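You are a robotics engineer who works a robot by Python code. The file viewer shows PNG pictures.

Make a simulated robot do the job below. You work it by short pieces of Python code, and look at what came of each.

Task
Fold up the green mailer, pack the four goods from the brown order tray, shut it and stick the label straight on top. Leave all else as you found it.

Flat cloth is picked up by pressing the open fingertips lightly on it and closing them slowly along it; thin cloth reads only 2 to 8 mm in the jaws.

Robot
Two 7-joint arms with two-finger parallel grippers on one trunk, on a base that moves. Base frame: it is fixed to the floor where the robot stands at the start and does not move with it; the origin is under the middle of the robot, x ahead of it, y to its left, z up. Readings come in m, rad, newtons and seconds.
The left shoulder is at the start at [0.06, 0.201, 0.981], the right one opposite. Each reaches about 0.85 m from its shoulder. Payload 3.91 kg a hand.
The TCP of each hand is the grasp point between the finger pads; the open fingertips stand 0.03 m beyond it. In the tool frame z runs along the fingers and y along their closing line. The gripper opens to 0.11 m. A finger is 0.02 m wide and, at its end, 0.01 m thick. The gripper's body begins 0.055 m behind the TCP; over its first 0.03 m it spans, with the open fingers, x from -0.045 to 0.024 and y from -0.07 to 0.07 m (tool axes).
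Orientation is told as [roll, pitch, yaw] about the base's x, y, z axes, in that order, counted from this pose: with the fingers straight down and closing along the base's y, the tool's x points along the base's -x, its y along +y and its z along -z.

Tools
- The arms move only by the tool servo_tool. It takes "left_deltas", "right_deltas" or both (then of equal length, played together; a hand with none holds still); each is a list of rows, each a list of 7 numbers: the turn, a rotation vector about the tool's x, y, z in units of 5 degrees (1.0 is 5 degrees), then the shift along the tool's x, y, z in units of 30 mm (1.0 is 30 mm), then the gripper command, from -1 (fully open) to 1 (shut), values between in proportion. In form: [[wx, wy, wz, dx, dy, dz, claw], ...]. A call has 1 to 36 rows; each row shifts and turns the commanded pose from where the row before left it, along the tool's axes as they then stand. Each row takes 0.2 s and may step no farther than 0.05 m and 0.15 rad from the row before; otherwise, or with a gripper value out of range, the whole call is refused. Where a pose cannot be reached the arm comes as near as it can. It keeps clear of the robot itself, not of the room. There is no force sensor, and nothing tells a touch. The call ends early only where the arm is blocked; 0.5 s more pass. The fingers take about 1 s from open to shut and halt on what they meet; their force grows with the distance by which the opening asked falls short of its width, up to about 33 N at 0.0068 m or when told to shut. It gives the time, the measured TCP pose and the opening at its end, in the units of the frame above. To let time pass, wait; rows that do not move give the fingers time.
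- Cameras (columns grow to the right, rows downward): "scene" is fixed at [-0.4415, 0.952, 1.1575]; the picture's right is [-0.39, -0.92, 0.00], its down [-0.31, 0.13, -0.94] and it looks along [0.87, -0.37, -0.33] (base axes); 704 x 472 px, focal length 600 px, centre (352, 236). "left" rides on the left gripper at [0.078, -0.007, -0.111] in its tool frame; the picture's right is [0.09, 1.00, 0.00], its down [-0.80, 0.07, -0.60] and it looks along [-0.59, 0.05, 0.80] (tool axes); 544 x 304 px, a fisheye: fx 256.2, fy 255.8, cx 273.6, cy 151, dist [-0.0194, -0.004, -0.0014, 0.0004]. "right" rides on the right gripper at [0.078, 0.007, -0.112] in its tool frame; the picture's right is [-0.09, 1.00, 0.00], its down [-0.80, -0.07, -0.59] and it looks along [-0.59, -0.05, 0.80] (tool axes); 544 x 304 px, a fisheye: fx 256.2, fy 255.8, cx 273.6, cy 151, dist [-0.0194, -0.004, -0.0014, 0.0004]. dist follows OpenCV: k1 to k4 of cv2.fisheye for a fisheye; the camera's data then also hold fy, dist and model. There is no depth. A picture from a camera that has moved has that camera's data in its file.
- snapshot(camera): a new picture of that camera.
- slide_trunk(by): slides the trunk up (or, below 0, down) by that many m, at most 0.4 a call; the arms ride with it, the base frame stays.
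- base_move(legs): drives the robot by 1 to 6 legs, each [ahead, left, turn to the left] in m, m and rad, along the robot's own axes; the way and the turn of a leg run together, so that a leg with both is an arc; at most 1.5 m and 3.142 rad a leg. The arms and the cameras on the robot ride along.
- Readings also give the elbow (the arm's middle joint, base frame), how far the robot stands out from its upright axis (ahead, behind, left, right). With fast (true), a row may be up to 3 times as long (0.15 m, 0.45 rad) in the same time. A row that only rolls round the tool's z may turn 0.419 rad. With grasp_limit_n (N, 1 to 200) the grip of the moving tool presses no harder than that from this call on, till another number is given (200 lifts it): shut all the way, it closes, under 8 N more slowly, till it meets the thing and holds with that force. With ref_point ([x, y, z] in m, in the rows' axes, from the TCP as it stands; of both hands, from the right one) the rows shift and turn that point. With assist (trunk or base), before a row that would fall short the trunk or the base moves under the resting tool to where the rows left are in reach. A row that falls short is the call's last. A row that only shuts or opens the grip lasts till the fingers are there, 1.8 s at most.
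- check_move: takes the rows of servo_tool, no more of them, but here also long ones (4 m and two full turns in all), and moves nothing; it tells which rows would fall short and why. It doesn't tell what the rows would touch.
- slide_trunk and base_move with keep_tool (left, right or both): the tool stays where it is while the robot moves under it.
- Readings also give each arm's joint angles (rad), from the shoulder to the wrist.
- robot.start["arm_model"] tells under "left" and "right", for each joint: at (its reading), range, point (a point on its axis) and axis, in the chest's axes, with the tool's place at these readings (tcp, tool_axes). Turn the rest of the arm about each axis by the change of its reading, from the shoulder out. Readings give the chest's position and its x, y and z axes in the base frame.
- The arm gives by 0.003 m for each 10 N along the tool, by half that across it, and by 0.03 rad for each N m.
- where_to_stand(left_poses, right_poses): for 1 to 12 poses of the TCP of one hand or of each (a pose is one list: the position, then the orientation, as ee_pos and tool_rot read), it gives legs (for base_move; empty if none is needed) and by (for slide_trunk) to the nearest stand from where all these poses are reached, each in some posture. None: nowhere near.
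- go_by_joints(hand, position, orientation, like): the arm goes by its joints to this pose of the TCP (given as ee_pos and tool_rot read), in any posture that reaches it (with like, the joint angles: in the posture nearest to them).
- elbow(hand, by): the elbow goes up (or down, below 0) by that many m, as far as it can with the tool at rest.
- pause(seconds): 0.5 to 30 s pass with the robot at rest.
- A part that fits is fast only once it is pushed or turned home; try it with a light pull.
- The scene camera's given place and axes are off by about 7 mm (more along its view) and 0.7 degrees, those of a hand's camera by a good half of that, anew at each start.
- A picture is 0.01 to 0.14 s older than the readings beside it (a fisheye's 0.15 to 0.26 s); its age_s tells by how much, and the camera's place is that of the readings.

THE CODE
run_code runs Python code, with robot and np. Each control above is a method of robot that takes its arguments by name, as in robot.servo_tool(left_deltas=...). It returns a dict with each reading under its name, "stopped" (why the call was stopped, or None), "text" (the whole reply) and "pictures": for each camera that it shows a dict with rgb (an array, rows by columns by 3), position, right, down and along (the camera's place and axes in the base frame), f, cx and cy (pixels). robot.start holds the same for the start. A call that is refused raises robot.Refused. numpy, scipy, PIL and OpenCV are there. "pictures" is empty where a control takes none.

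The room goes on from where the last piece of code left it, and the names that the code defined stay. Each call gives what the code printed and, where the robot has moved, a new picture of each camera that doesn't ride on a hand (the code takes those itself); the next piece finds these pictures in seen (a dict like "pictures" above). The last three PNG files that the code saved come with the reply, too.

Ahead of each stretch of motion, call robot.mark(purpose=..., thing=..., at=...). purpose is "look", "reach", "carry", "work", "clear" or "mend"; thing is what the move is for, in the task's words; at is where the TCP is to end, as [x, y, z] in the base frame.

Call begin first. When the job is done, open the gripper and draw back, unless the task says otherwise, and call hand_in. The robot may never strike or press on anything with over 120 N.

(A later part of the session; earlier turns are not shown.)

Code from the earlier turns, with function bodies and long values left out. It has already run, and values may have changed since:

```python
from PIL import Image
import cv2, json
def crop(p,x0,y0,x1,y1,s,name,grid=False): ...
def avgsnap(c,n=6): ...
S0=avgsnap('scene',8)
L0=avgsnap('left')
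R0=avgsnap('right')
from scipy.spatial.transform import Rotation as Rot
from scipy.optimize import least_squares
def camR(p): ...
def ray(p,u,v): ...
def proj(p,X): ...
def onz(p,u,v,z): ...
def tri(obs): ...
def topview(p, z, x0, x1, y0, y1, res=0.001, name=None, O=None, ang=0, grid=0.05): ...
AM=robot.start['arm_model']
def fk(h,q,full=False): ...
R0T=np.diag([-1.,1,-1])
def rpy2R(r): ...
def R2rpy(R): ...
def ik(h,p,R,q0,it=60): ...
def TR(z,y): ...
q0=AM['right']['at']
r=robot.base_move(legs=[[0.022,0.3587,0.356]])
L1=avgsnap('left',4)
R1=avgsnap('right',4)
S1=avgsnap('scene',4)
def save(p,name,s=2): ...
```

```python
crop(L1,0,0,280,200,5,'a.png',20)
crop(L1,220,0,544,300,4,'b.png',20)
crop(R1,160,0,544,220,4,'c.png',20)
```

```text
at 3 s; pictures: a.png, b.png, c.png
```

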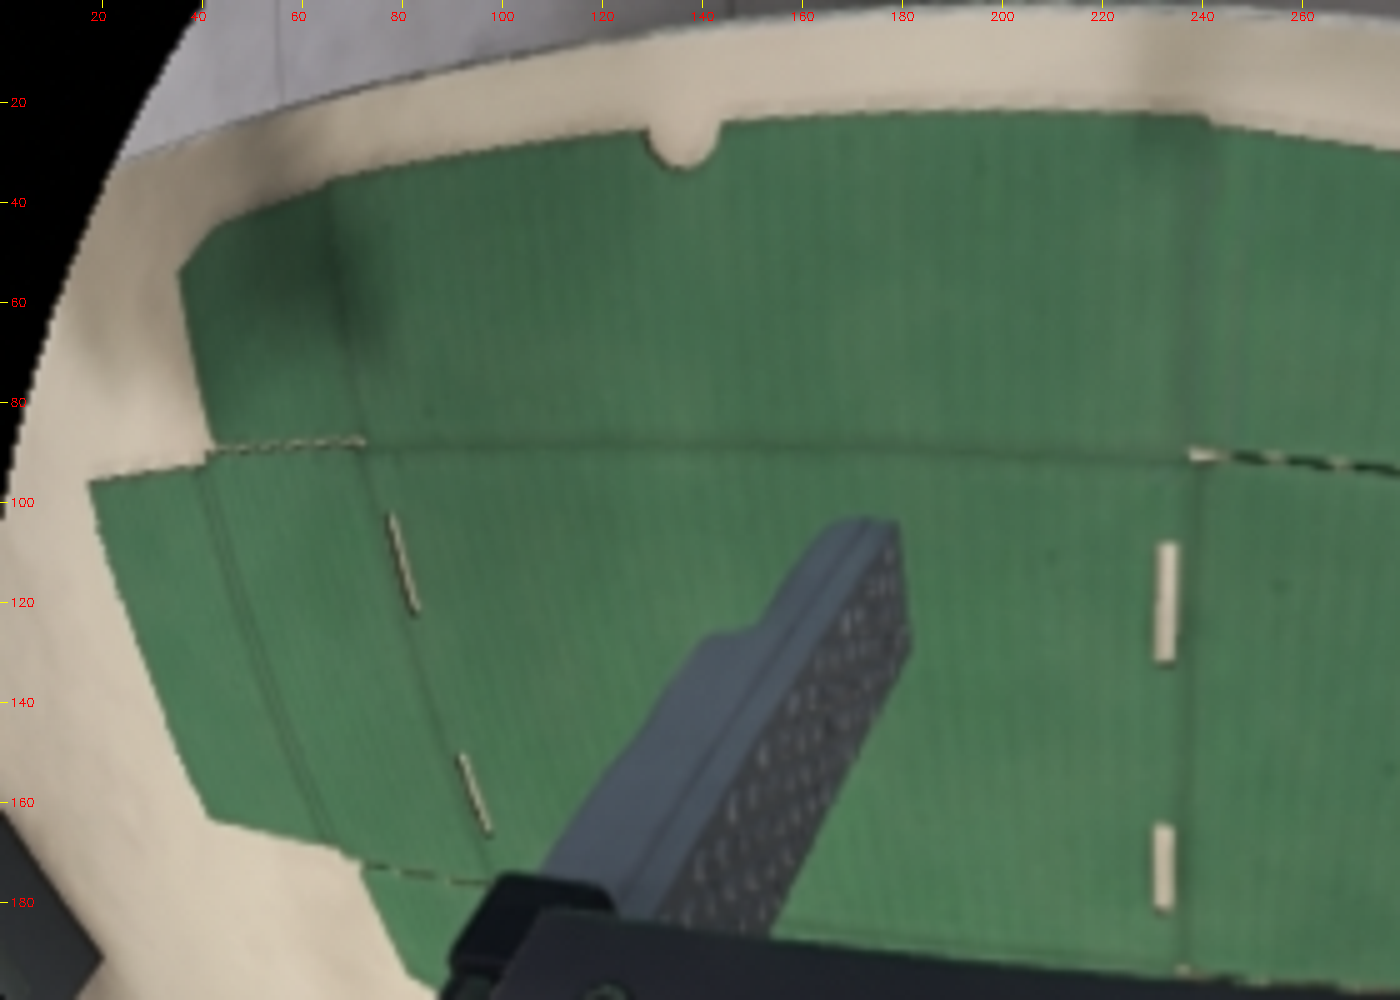

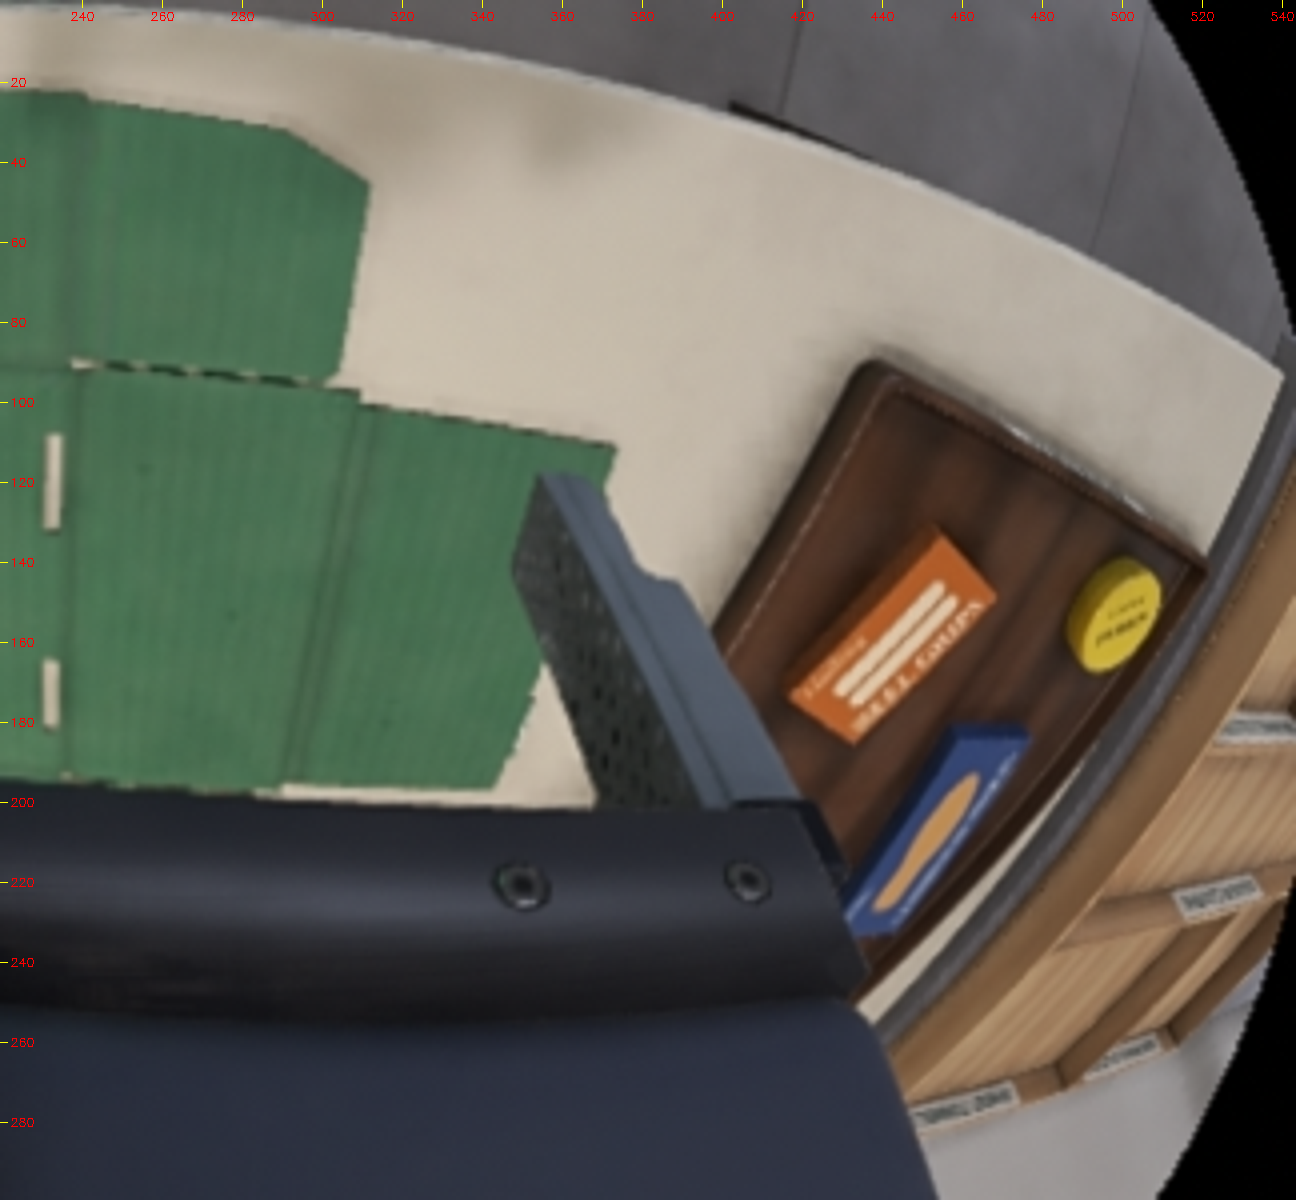

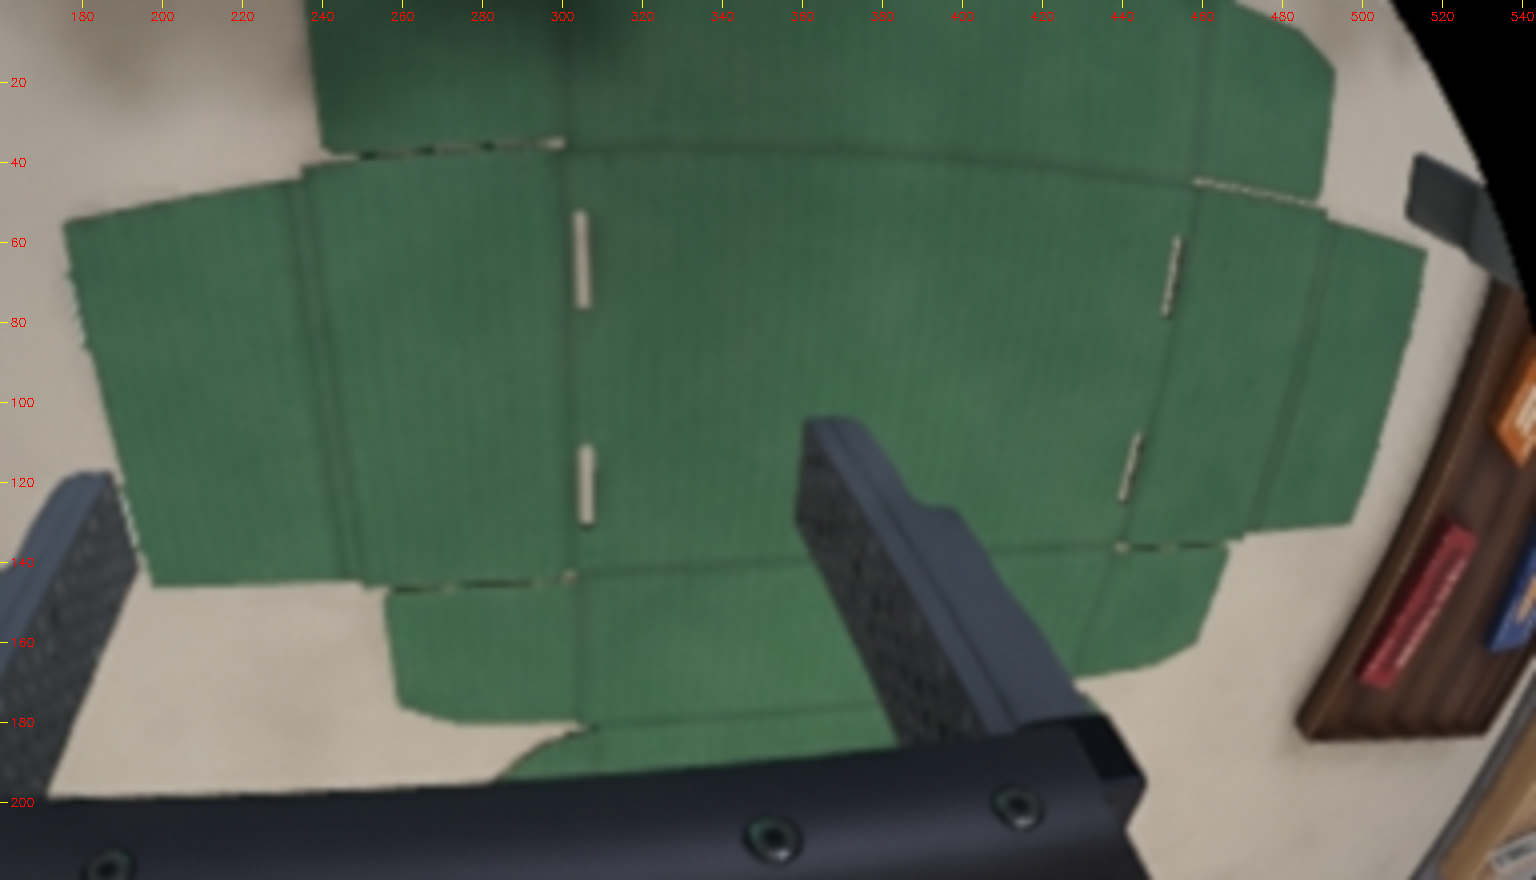

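```python
r=robot.base_move(legs=[[0.0,0.195,0.0]])
print(r['text']); ST2=r
L2=avgsnap('left',4); R2=avgsnap('right',4); S2=avgsnap('scene',4)
crop(L2,0,0,544,304,3,'a.png',20)
crop(R2,0,0,544,304,3,'b.png',20)
```

```text
time: 4.5
left_ee_pos: [0.0509, 0.9934, 0.9689]
left_tool_rot: [0.0, 0.003, 0.372]
left_width: 0.1099
left_joint angles: [0.311, -0.065, -0.009, 1.958, -0.363, 1.159, -0.188]
left_elbow: [-0.1906, 0.8419, 1.2983]
right_ee_pos: [0.2189, 0.7119, 1.0243]
right_tool_rot: [-0.001, 0.002, 0.371]
right_width: 0.11
right_joint angles: [-0.393, 0.578, 0.578, 1.532, -0.511, 1.44, 1.089]
right_elbow: [0.1851, 0.4024, 1.2716]
trunk travel left (down, up): [-0.425, 0.165]
robot x, y, heading: [-0.1145, 0.5362, 0.376]
stands out: [0.426, 0.287, 0.435, 0.3]
chest position: [-0.1133, 0.5383, 0.9807]
chest axes: [[0.9316, 0.3636, -0.0013], [-0.3636, 0.9316, -0.001], [0.0008, 0.0014, 1.0]]
at 5 s; pictures: scene, a.png, b.png
```

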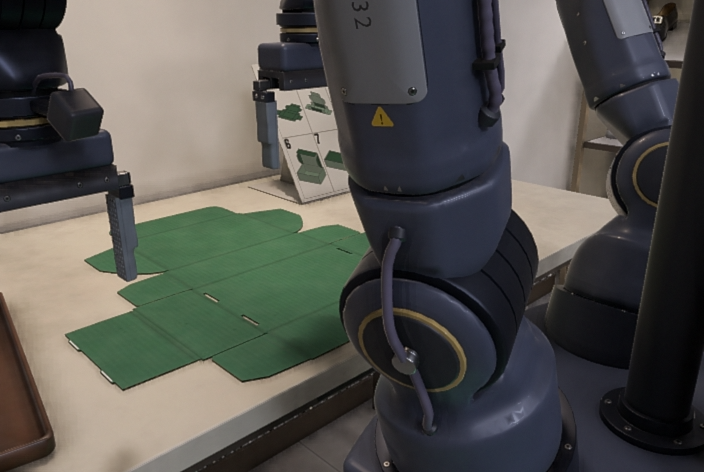

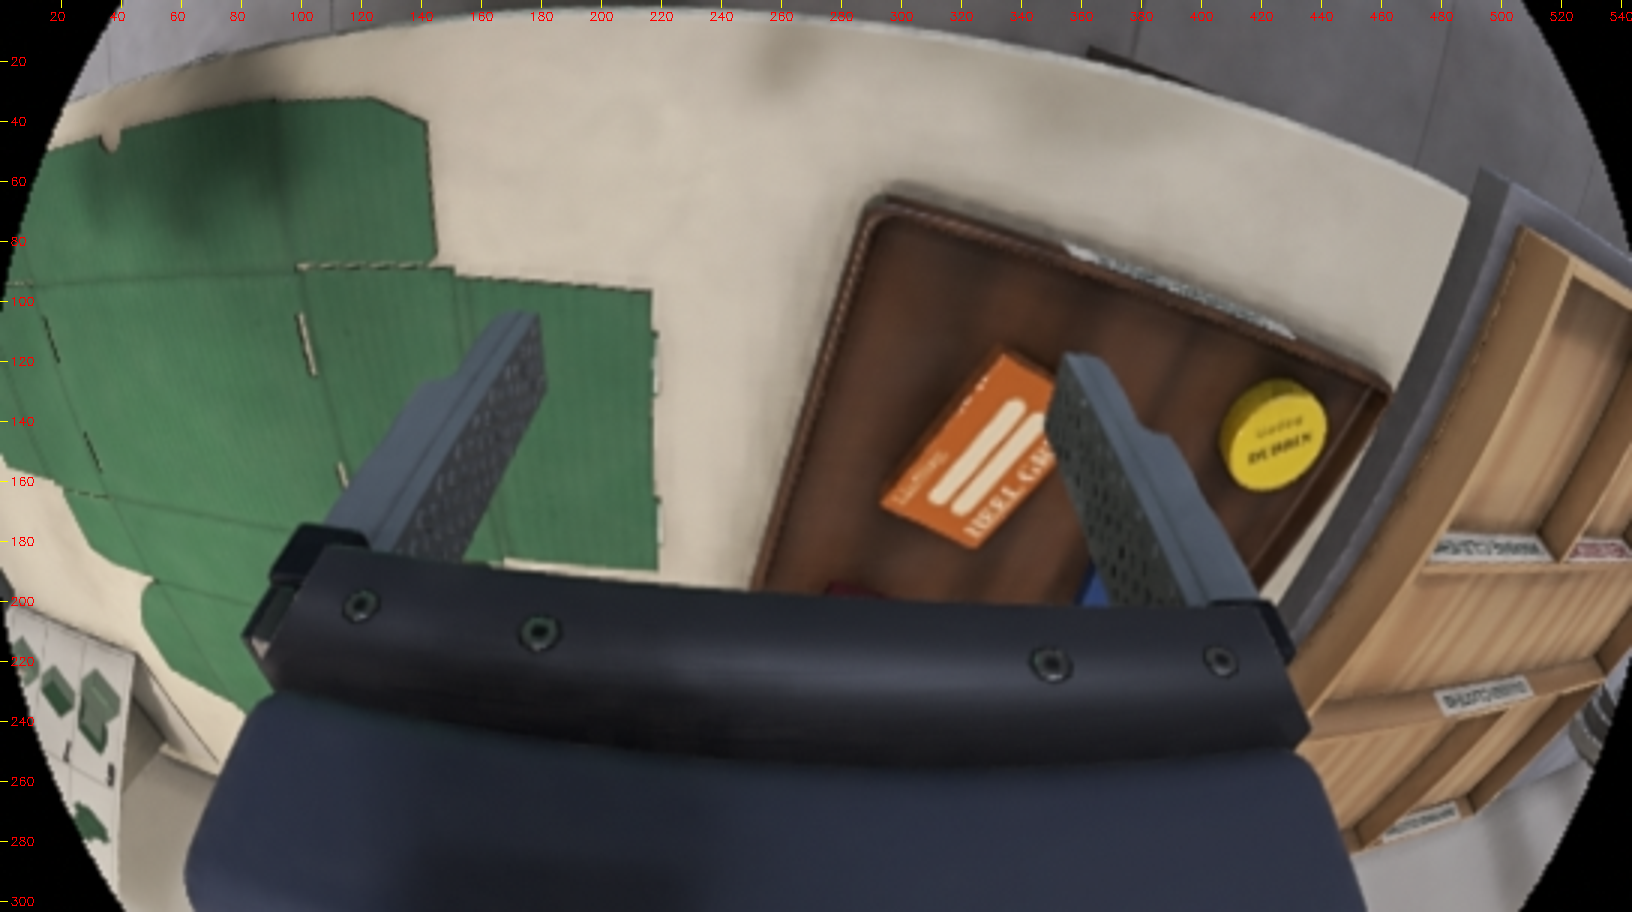

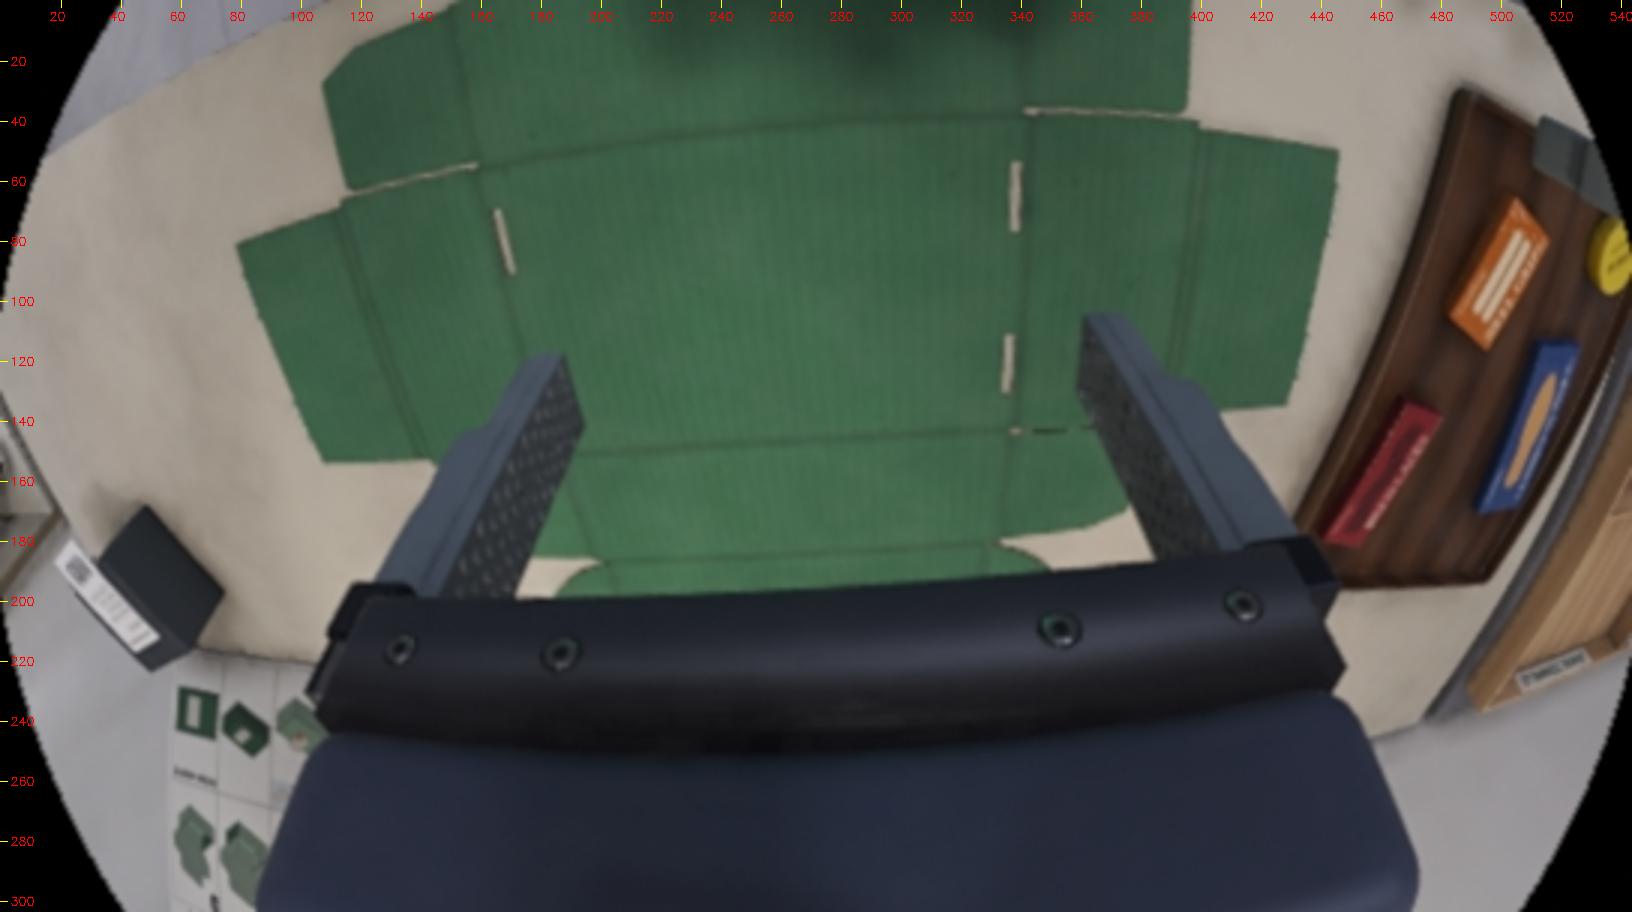

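```python
OBS={
'L0':(L0,'left',dict(sRF=(432.5,71),sRB=(429.75,127.5),sLB=(526.5,104.5),iRF=(295.3,70.5),iRB=(318.75,172))),
'L1':(L1,'left',dict(sRF=(80.1,112.1),sRB=(94.5,158.5),sLF=(232.9,119.7),sLB=(232.3,173.1),iRF=(17.1,95.9),iRB=(41.1,163.5),iLF=(373.5,111),iLB=(343.5,196.5),eLF=(312.25,45.25),eRF=(35.1,53.9))),
'R1':(R1,'right',dict(sRF=(305,64.25),sRB=(306.25,120.5),sLF=(452.5,68.5),sLB=(442,116.25),iRF=(175.25,55.5),iRB=(197.75,146),iLF=(516.25,62.25),iLB=(497.25,130.25),eLF=(493.5,17))),
'L2':(L2,'left',dict(sLF=(101.5,114.2),sRF=(16.8,112.8),sRB=(30.5,150.2),iLF=(216.8,96.5),iLB=(219.2,189.2),eLF=(142.2,39.8))),
'R2':(R2,'right',dict(sRF=(167.8,80.2),sLF=(338.2,64.8),sLB=(335.5,120.5),iRF=(78.2,80.8),iRB=(107.5,153.8),iLF=(445.8,49.5),iLB=(428.5,134.5),eRF=(106.8,27.8))),
'S0':(S0,'scene',dict(sLB=(211.2,296.8),sLF=(249.8,319.2),sRB=(344.2,250.2),sRF=(384.5,265.8),iLB=(64.5,334.2),iLF=(122.8,388.8),iRB=(401.5,221.5),iRF=(472.2,242.8),eLF=(242.2,380.5),eRF=(474.8,270.5))),
'R0':(R0,'right',dict(iRF=(485.9,32.5),iRB=(488.9,109.1))),
}
def adj(p,d):
    R=camR(p); q=dict(p); q['position']=p['position']+R@d[:3]; R2_=R@Rot.from_rotvec(d[3:6]).as_matrix()
    q['right'],q['down'],q['along']=R2_.T; return q
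def toolcam(p,st,h):
    Rt=rpy2R(st[h+'_tool_rot']); t=np.array(st[h+'_ee_pos']); q=dict(p)
    q['position']=Rt.T@(p['position']-t); q['right'],q['down'],q['along']=(Rt.T@camR(p)).T; return q
TC={'left':toolcam(L2,ST2,'left'),'right':toolcam(R2,ST2,'right')}
for h in TC: print(h,TC[h]['position'],camR(TC[h]).T)
FT=np.array([[.01,-.055,.03],[-.01,-.055,.03],[.01,.055,.03],[-.01,.055,.03]])
FO={'left':np.array([(179.3,104),(182,128.5),(354.5,118),(347.3,141.5)]),'right':np.array([(186.7,117.7),(194,141),(360.7,104.3),(358,129)])}
for h in TC: print(proj(TC[h],FT)-FO[h])
def bundle(OBS,wf=0.7):
    names=sorted({k for v in OBS.values() for k in v[2]}); views=list(OBS)
    X0=np.array([tri([(v[0],*v[2][n]) for v in OBS.values() if n in v[2]])[0] for n in names])
    ci={'left':0,'right':1,'scene':2}
    def res(x):
        C=x[:18].reshape(3,6); V=x[18:18+6*len(views)].reshape(-1,6); X=x[18+6*len(views):].reshape(-1,3); out=[]
        for i,vn in enumerate(views):
            p,c,o=OBS[vn]; q=adj(p,C[ci[c]]+(V[i] if c!='scene' else 0))
            out.append(((proj(q,X[[names.index(n) for n in o]])-np.array(list(o.values())))/0.4).ravel())
            out.append(V[i]/np.r_[[0.0005]*3,[0.0015]*3])
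        for c in ci: out.append(C[ci[c]]/(np.r_[[0.007]*3,[0.012]*3] if c=='scene' else np.r_[[0.003]*3,[0.007]*3]))
        for h in TC: out.append(wf*(proj(adj(TC[h],C[ci[h]]),FT)-FO[h]).ravel())
        zs=[X[names.index(n),2] for n in ('sRF','sRB','sLF','sLB')]; out.append((zs-np.mean(zs))/0.0004)
        return np.concatenate(out)
    s=least_squares(res,np.r_[np.zeros(18+6*len(views)),X0.ravel()],x_scale=0.01)
    cov=np.linalg.inv(s.jac.T@s.jac); sd=np.sqrt(np.diag(cov))
    C=s.x[:18].reshape(3,6); X=s.x[18+6*len(views):].reshape(-1,3)
    print('rms',np.sqrt(np.mean(s.fun**2))); print(C.round(4)); print(sd[:18].reshape(3,6).round(4))
    for n,x,e in zip(names,X,sd[18+6*len(views):].reshape(-1,3)): print(n,x.round(4),e.round(4))
    return {c:C[ci[c]] for c in ci},dict(zip(names,X)),dict(zip(views,s.x[18:18+6*len(views)].reshape(-1,6)))
np.set_printoptions(suppress=True,precision=4,linewidth=160)
CAL,PT,VV=bundle(OBS)
```

```text
left [ 0.07758    -0.0067853  -0.10986775] [[ 0.08776296  0.99613657  0.00309707]
 [-0.80008223  0.07234141 -0.59551251]
 [-0.59343583  0.04978603  0.80334007]]
right [ 0.0772045   0.00665983 -0.11075253] [[-8.76054069e-02  9.96155247e-01  1.30305002e-04]
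 [-8.00892666e-01 -7.03555403e-02 -5.94660437e-01]
 [-5.92364947e-01 -5.21998299e-02  8.03976957e-01]]
[[ 8.01524181 -5.64864191]
 [ 7.78232216 -2.7956652 ]
 [ 6.79819967 -5.67123766]
 [ 6.41982917 -3.39522396]]
[[ 0.33782551 -6.4571568 ]
 [ 0.49675437 -3.98533621]
 [-0.26410389 -6.66943612]
 [-0.02986008 -4.05009901]]
rms 0.4629207388753646
[[ 0.0041 -0.0023  0.0006  0.0034  0.0048 -0.0029]
 [ 0.0005 -0.0036 -0.0005 -0.0016 -0.002  -0.003 ]
 [ 0.003   0.0131  0.0011 -0.0038  0.0058  0.0038]]
[[0.0005 0.0008 0.001  0.0039 0.0018 0.0014]
 [0.0006 0.0008 0.001  0.0039 0.002  0.0014]
 [0.002  0.0027 0.0016 0.0031 0.0024 0.0031]]
eLF [0.0863 0.8427 0.7968] [0.0009 0.0007 0.0012]
eRF [0.2325 0.4574 0.7968] [0.0011 0.0011 0.0015]
iLB [0.2657 1.0114 0.7974] [0.0012 0.001  0.0014]
iLF [0.1199 0.9561 0.7968] [0.001  0.0008 0.0012]
iRB [0.4775 0.4496 0.7985] [0.0013 0.0008 0.0013]
iRF [0.3312 0.3949 0.7978] [0.001  0.0007 0.0012]
sLB [0.2967 0.8327 0.7981] [0.0011 0.0008 0.0011]
sLF [0.2132 0.8014 0.798 ] [0.0009 0.0007 0.0011]
sRB [0.3829 0.604  0.7982] [0.0011 0.0008 0.0011]
sRF [0.2997 0.573  0.7981] [0.0009 0.0007 0.0011]
at 5 s; pictures: none, as the robot has not moved
```

```python
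CALb,PTb,VVb=bundle(OBS,0.0)
def frame(PT):
    c=np.mean([PT[k] for k in ('sRF','sRB','sLF','sLB')],0)
    dv=(PT['iLF']+PT['iLB']-PT['iRF']-PT['iRB'])[:2]; return c,np.arctan2(dv[1],dv[0])-np.pi/2
print(frame(PT),frame(PTb))
BO,BA=frame(PT)
ims=[]
for nm in ['R1','L1','S0']:
    p,c,o=OBS[nm]; q=adj(p,CAL[c]+(VV[nm] if c!='scene' else 0))
    topview(q,0.798,-0.22,0.46,-0.36,0.36,res=0.0005,O=BO[:2],ang=BA,name={'R1':'a.png','L1':'b.png','S0':'c.png'}[nm])
```

```text
rms 0.39247397682083895
[[ 0.0023  0.0015  0.      0.002   0.0042 -0.0019]
 [-0.0012  0.     -0.0013 -0.0033 -0.0027 -0.002 ]
 [ 0.0019  0.0103  0.0024 -0.0029  0.0065  0.0052]]
[[0.002  0.0021 0.0021 0.0041 0.002  0.0017]
 [0.002  0.0022 0.0021 0.0044 0.0022 0.0017]
 [0.0025 0.0031 0.0022 0.0032 0.0027 0.0032]]
eLF [0.0899 0.8423 0.7992] [0.0023 0.0021 0.0022]
eRF [0.2358 0.4562 0.7991] [0.0024 0.0022 0.0024]
iLB [0.2697 1.0111 0.8   ] [0.0027 0.0024 0.0024]
iLF [0.1236 0.9558 0.7992] [0.0024 0.0022 0.0023]
iRB [0.4812 0.4481 0.8011] [0.0027 0.0023 0.0024]
iRF [0.3346 0.3935 0.8002] [0.0024 0.0021 0.0022]
sLB [0.3006 0.832  0.8007] [0.0026 0.0023 0.0022]
sLF [0.2169 0.8007 0.8005] [0.0024 0.0022 0.0022]
sRB [0.3867 0.6029 0.8008] [0.0026 0.0023 0.0022]
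sRF [0.3032 0.5719 0.8006] [0.0024 0.0022 0.0022]
(array([0.2981, 0.7028, 0.7981]), np.float64(0.3602938802680806)) (array([0.3018, 0.7019, 0.8006]), np.float64(0.3591390725719288))
at 5 s; pictures: a.png, b.png, c.png
```

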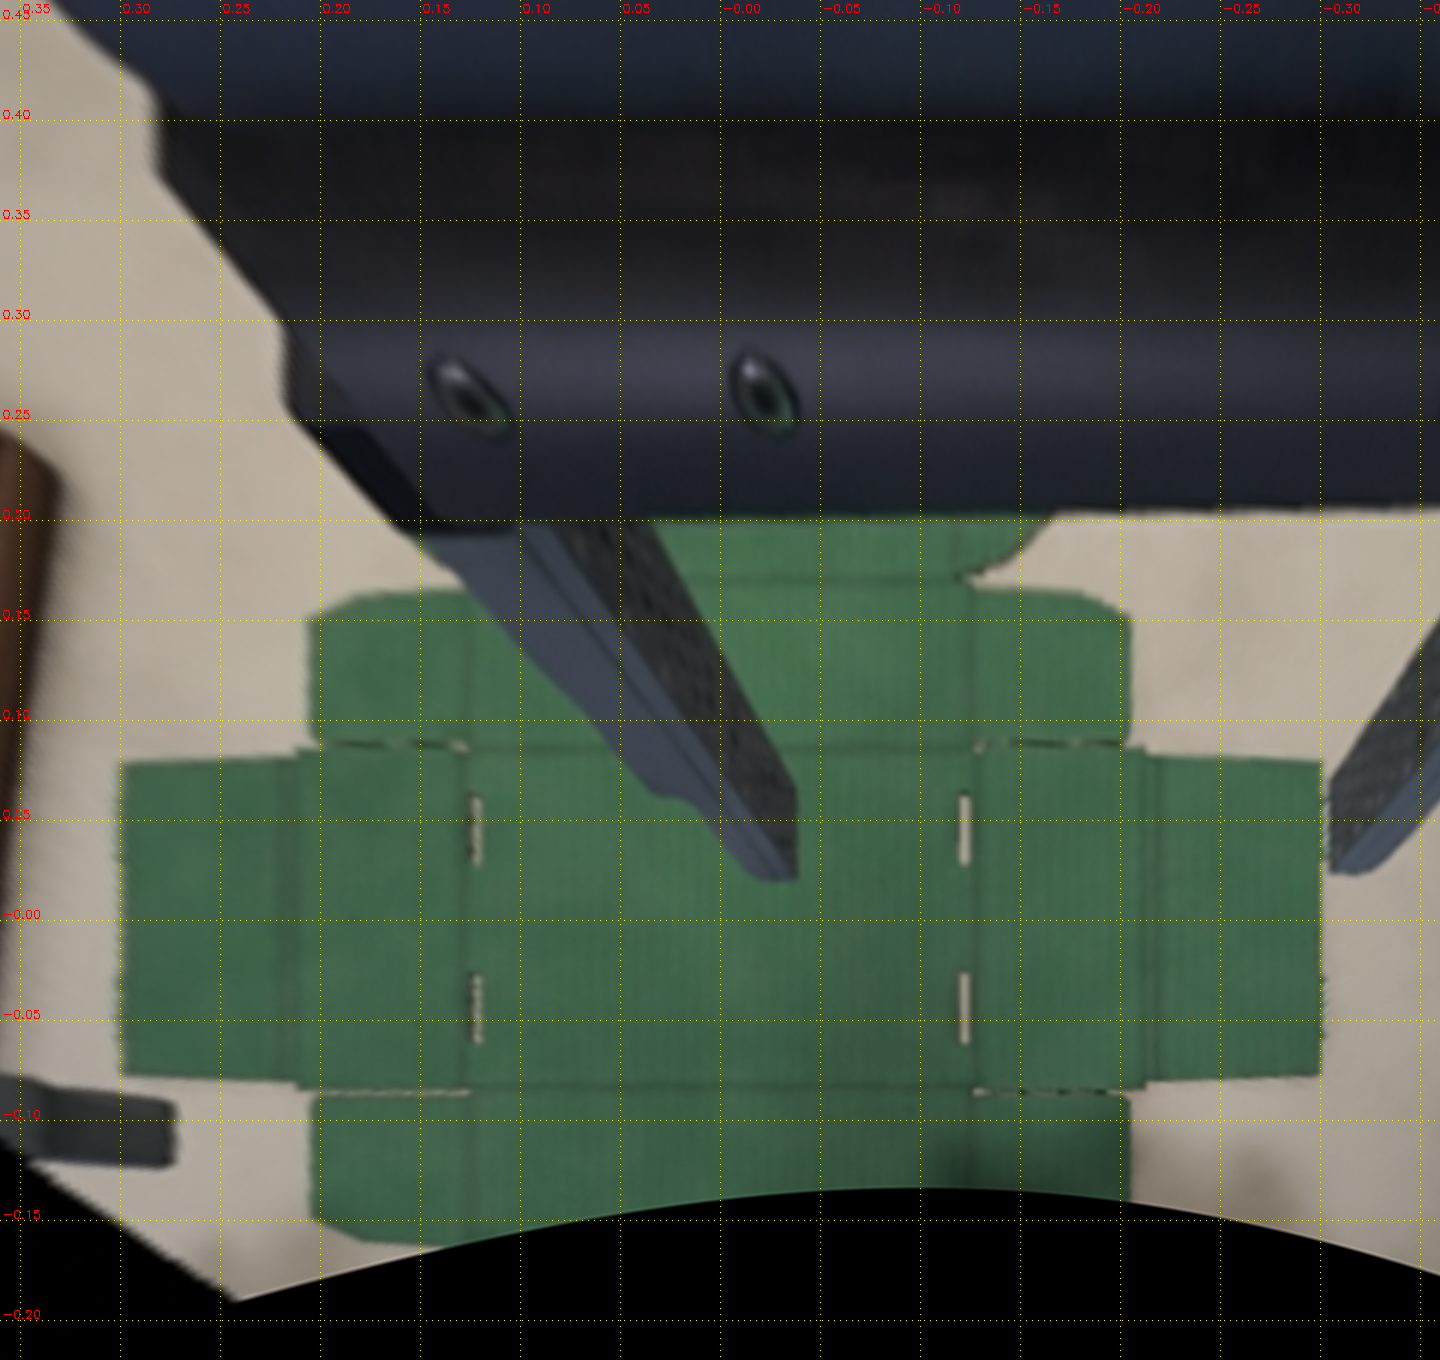

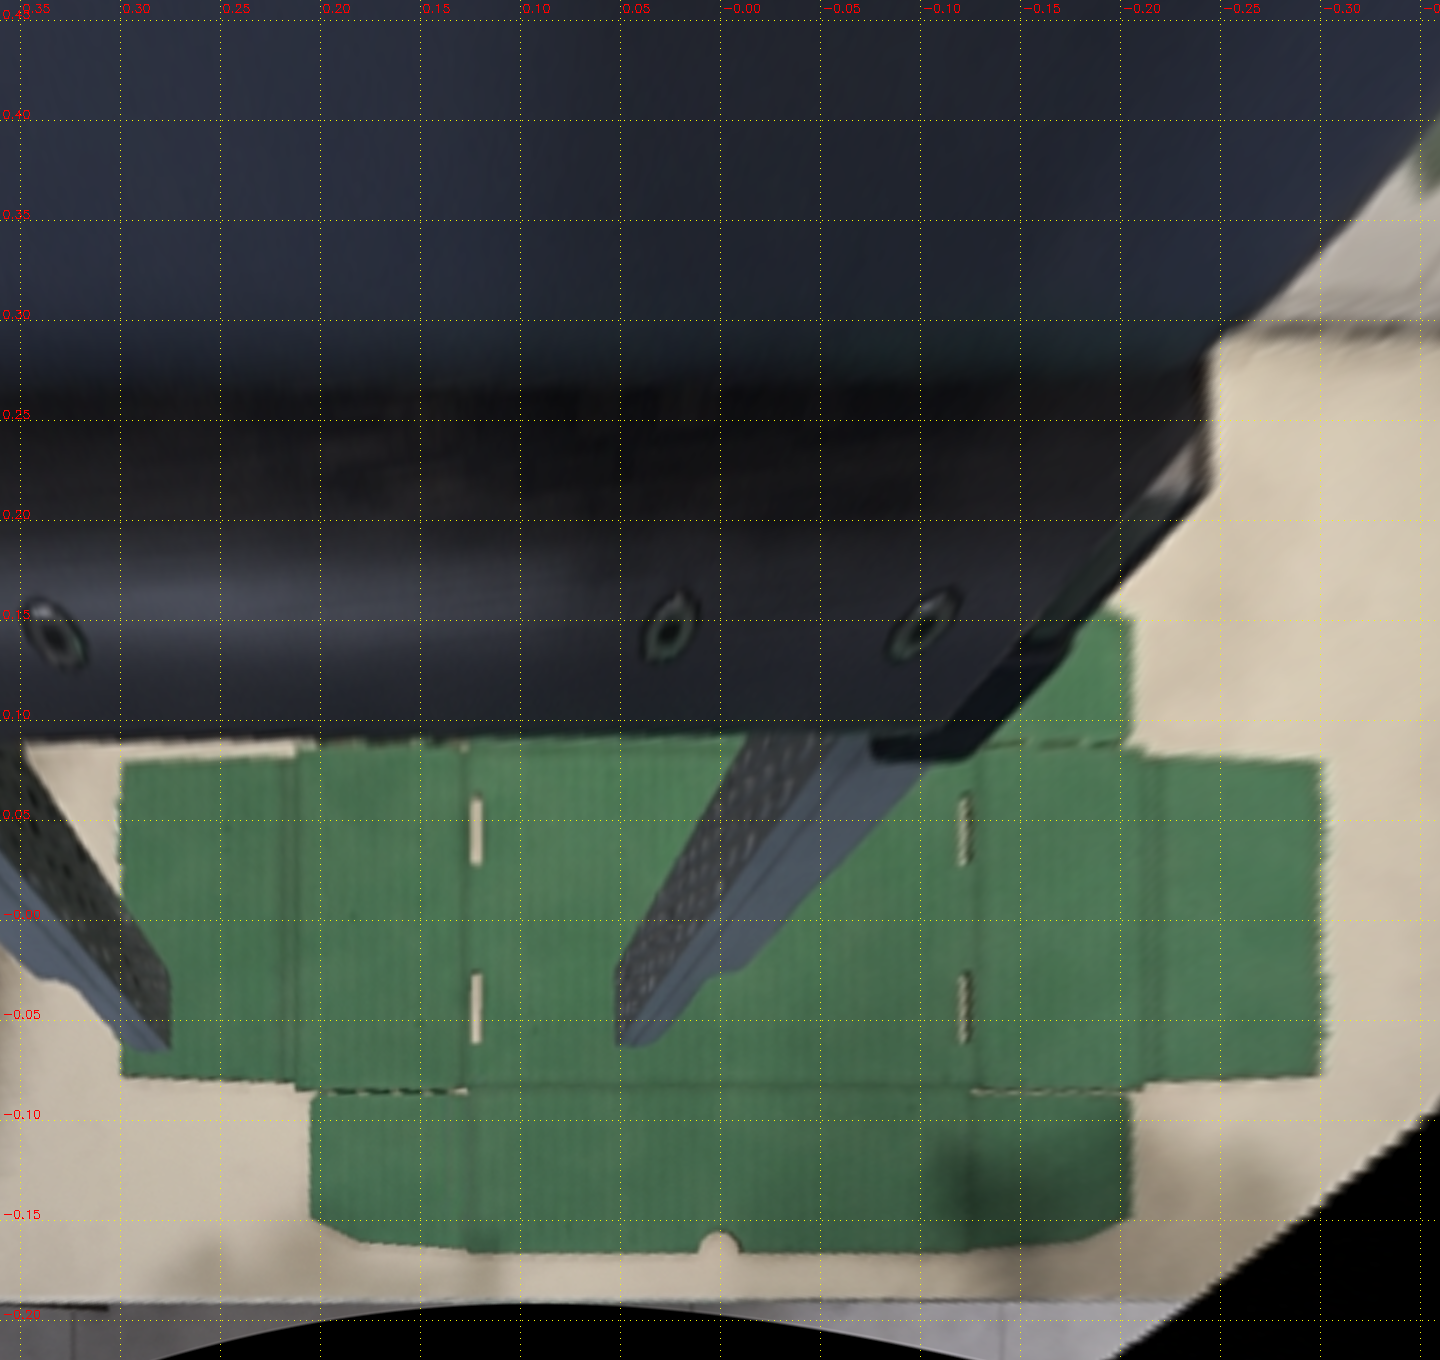

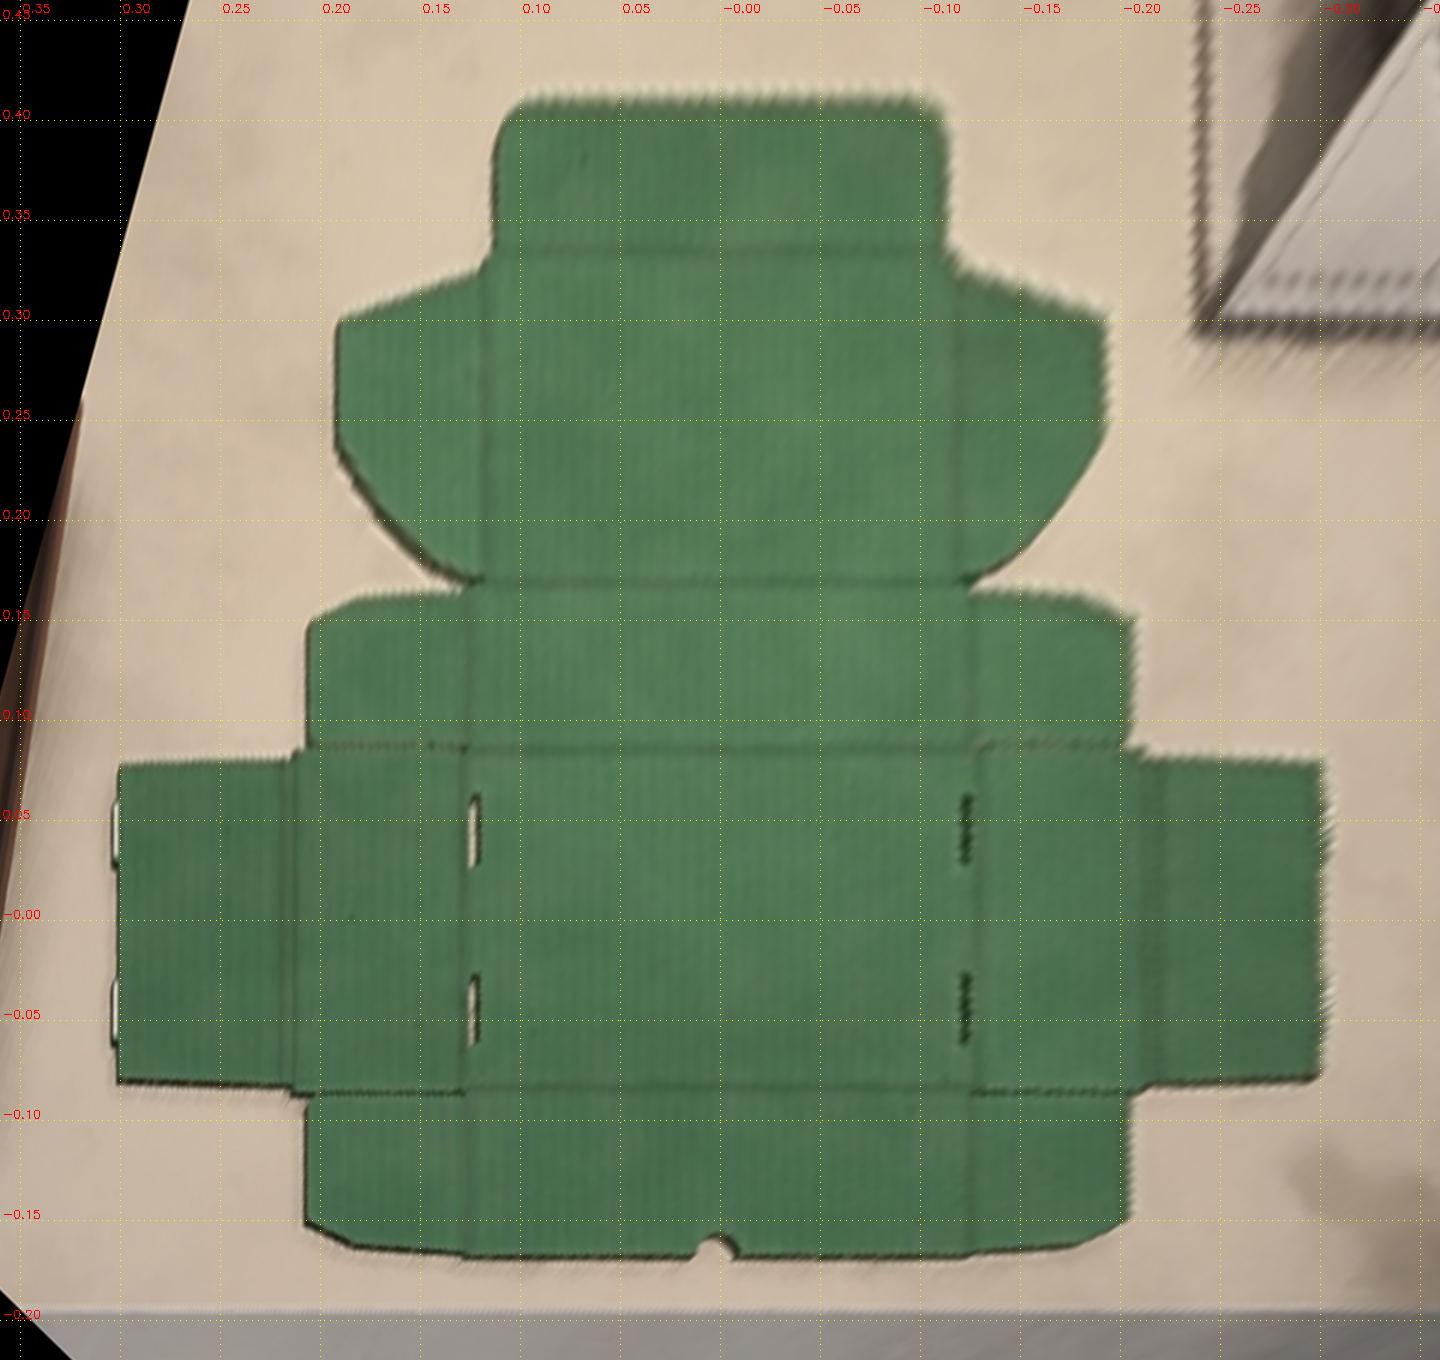

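```python
crop(S1,160,0,350,270,5,'a.png',20)
crop(S2,0,0,170,290,5,'b.png',20)
crop(S0,440,0,690,200,5,'c.png',20)
```

```text
at 5 s; pictures: a.png, b.png, c.png
```

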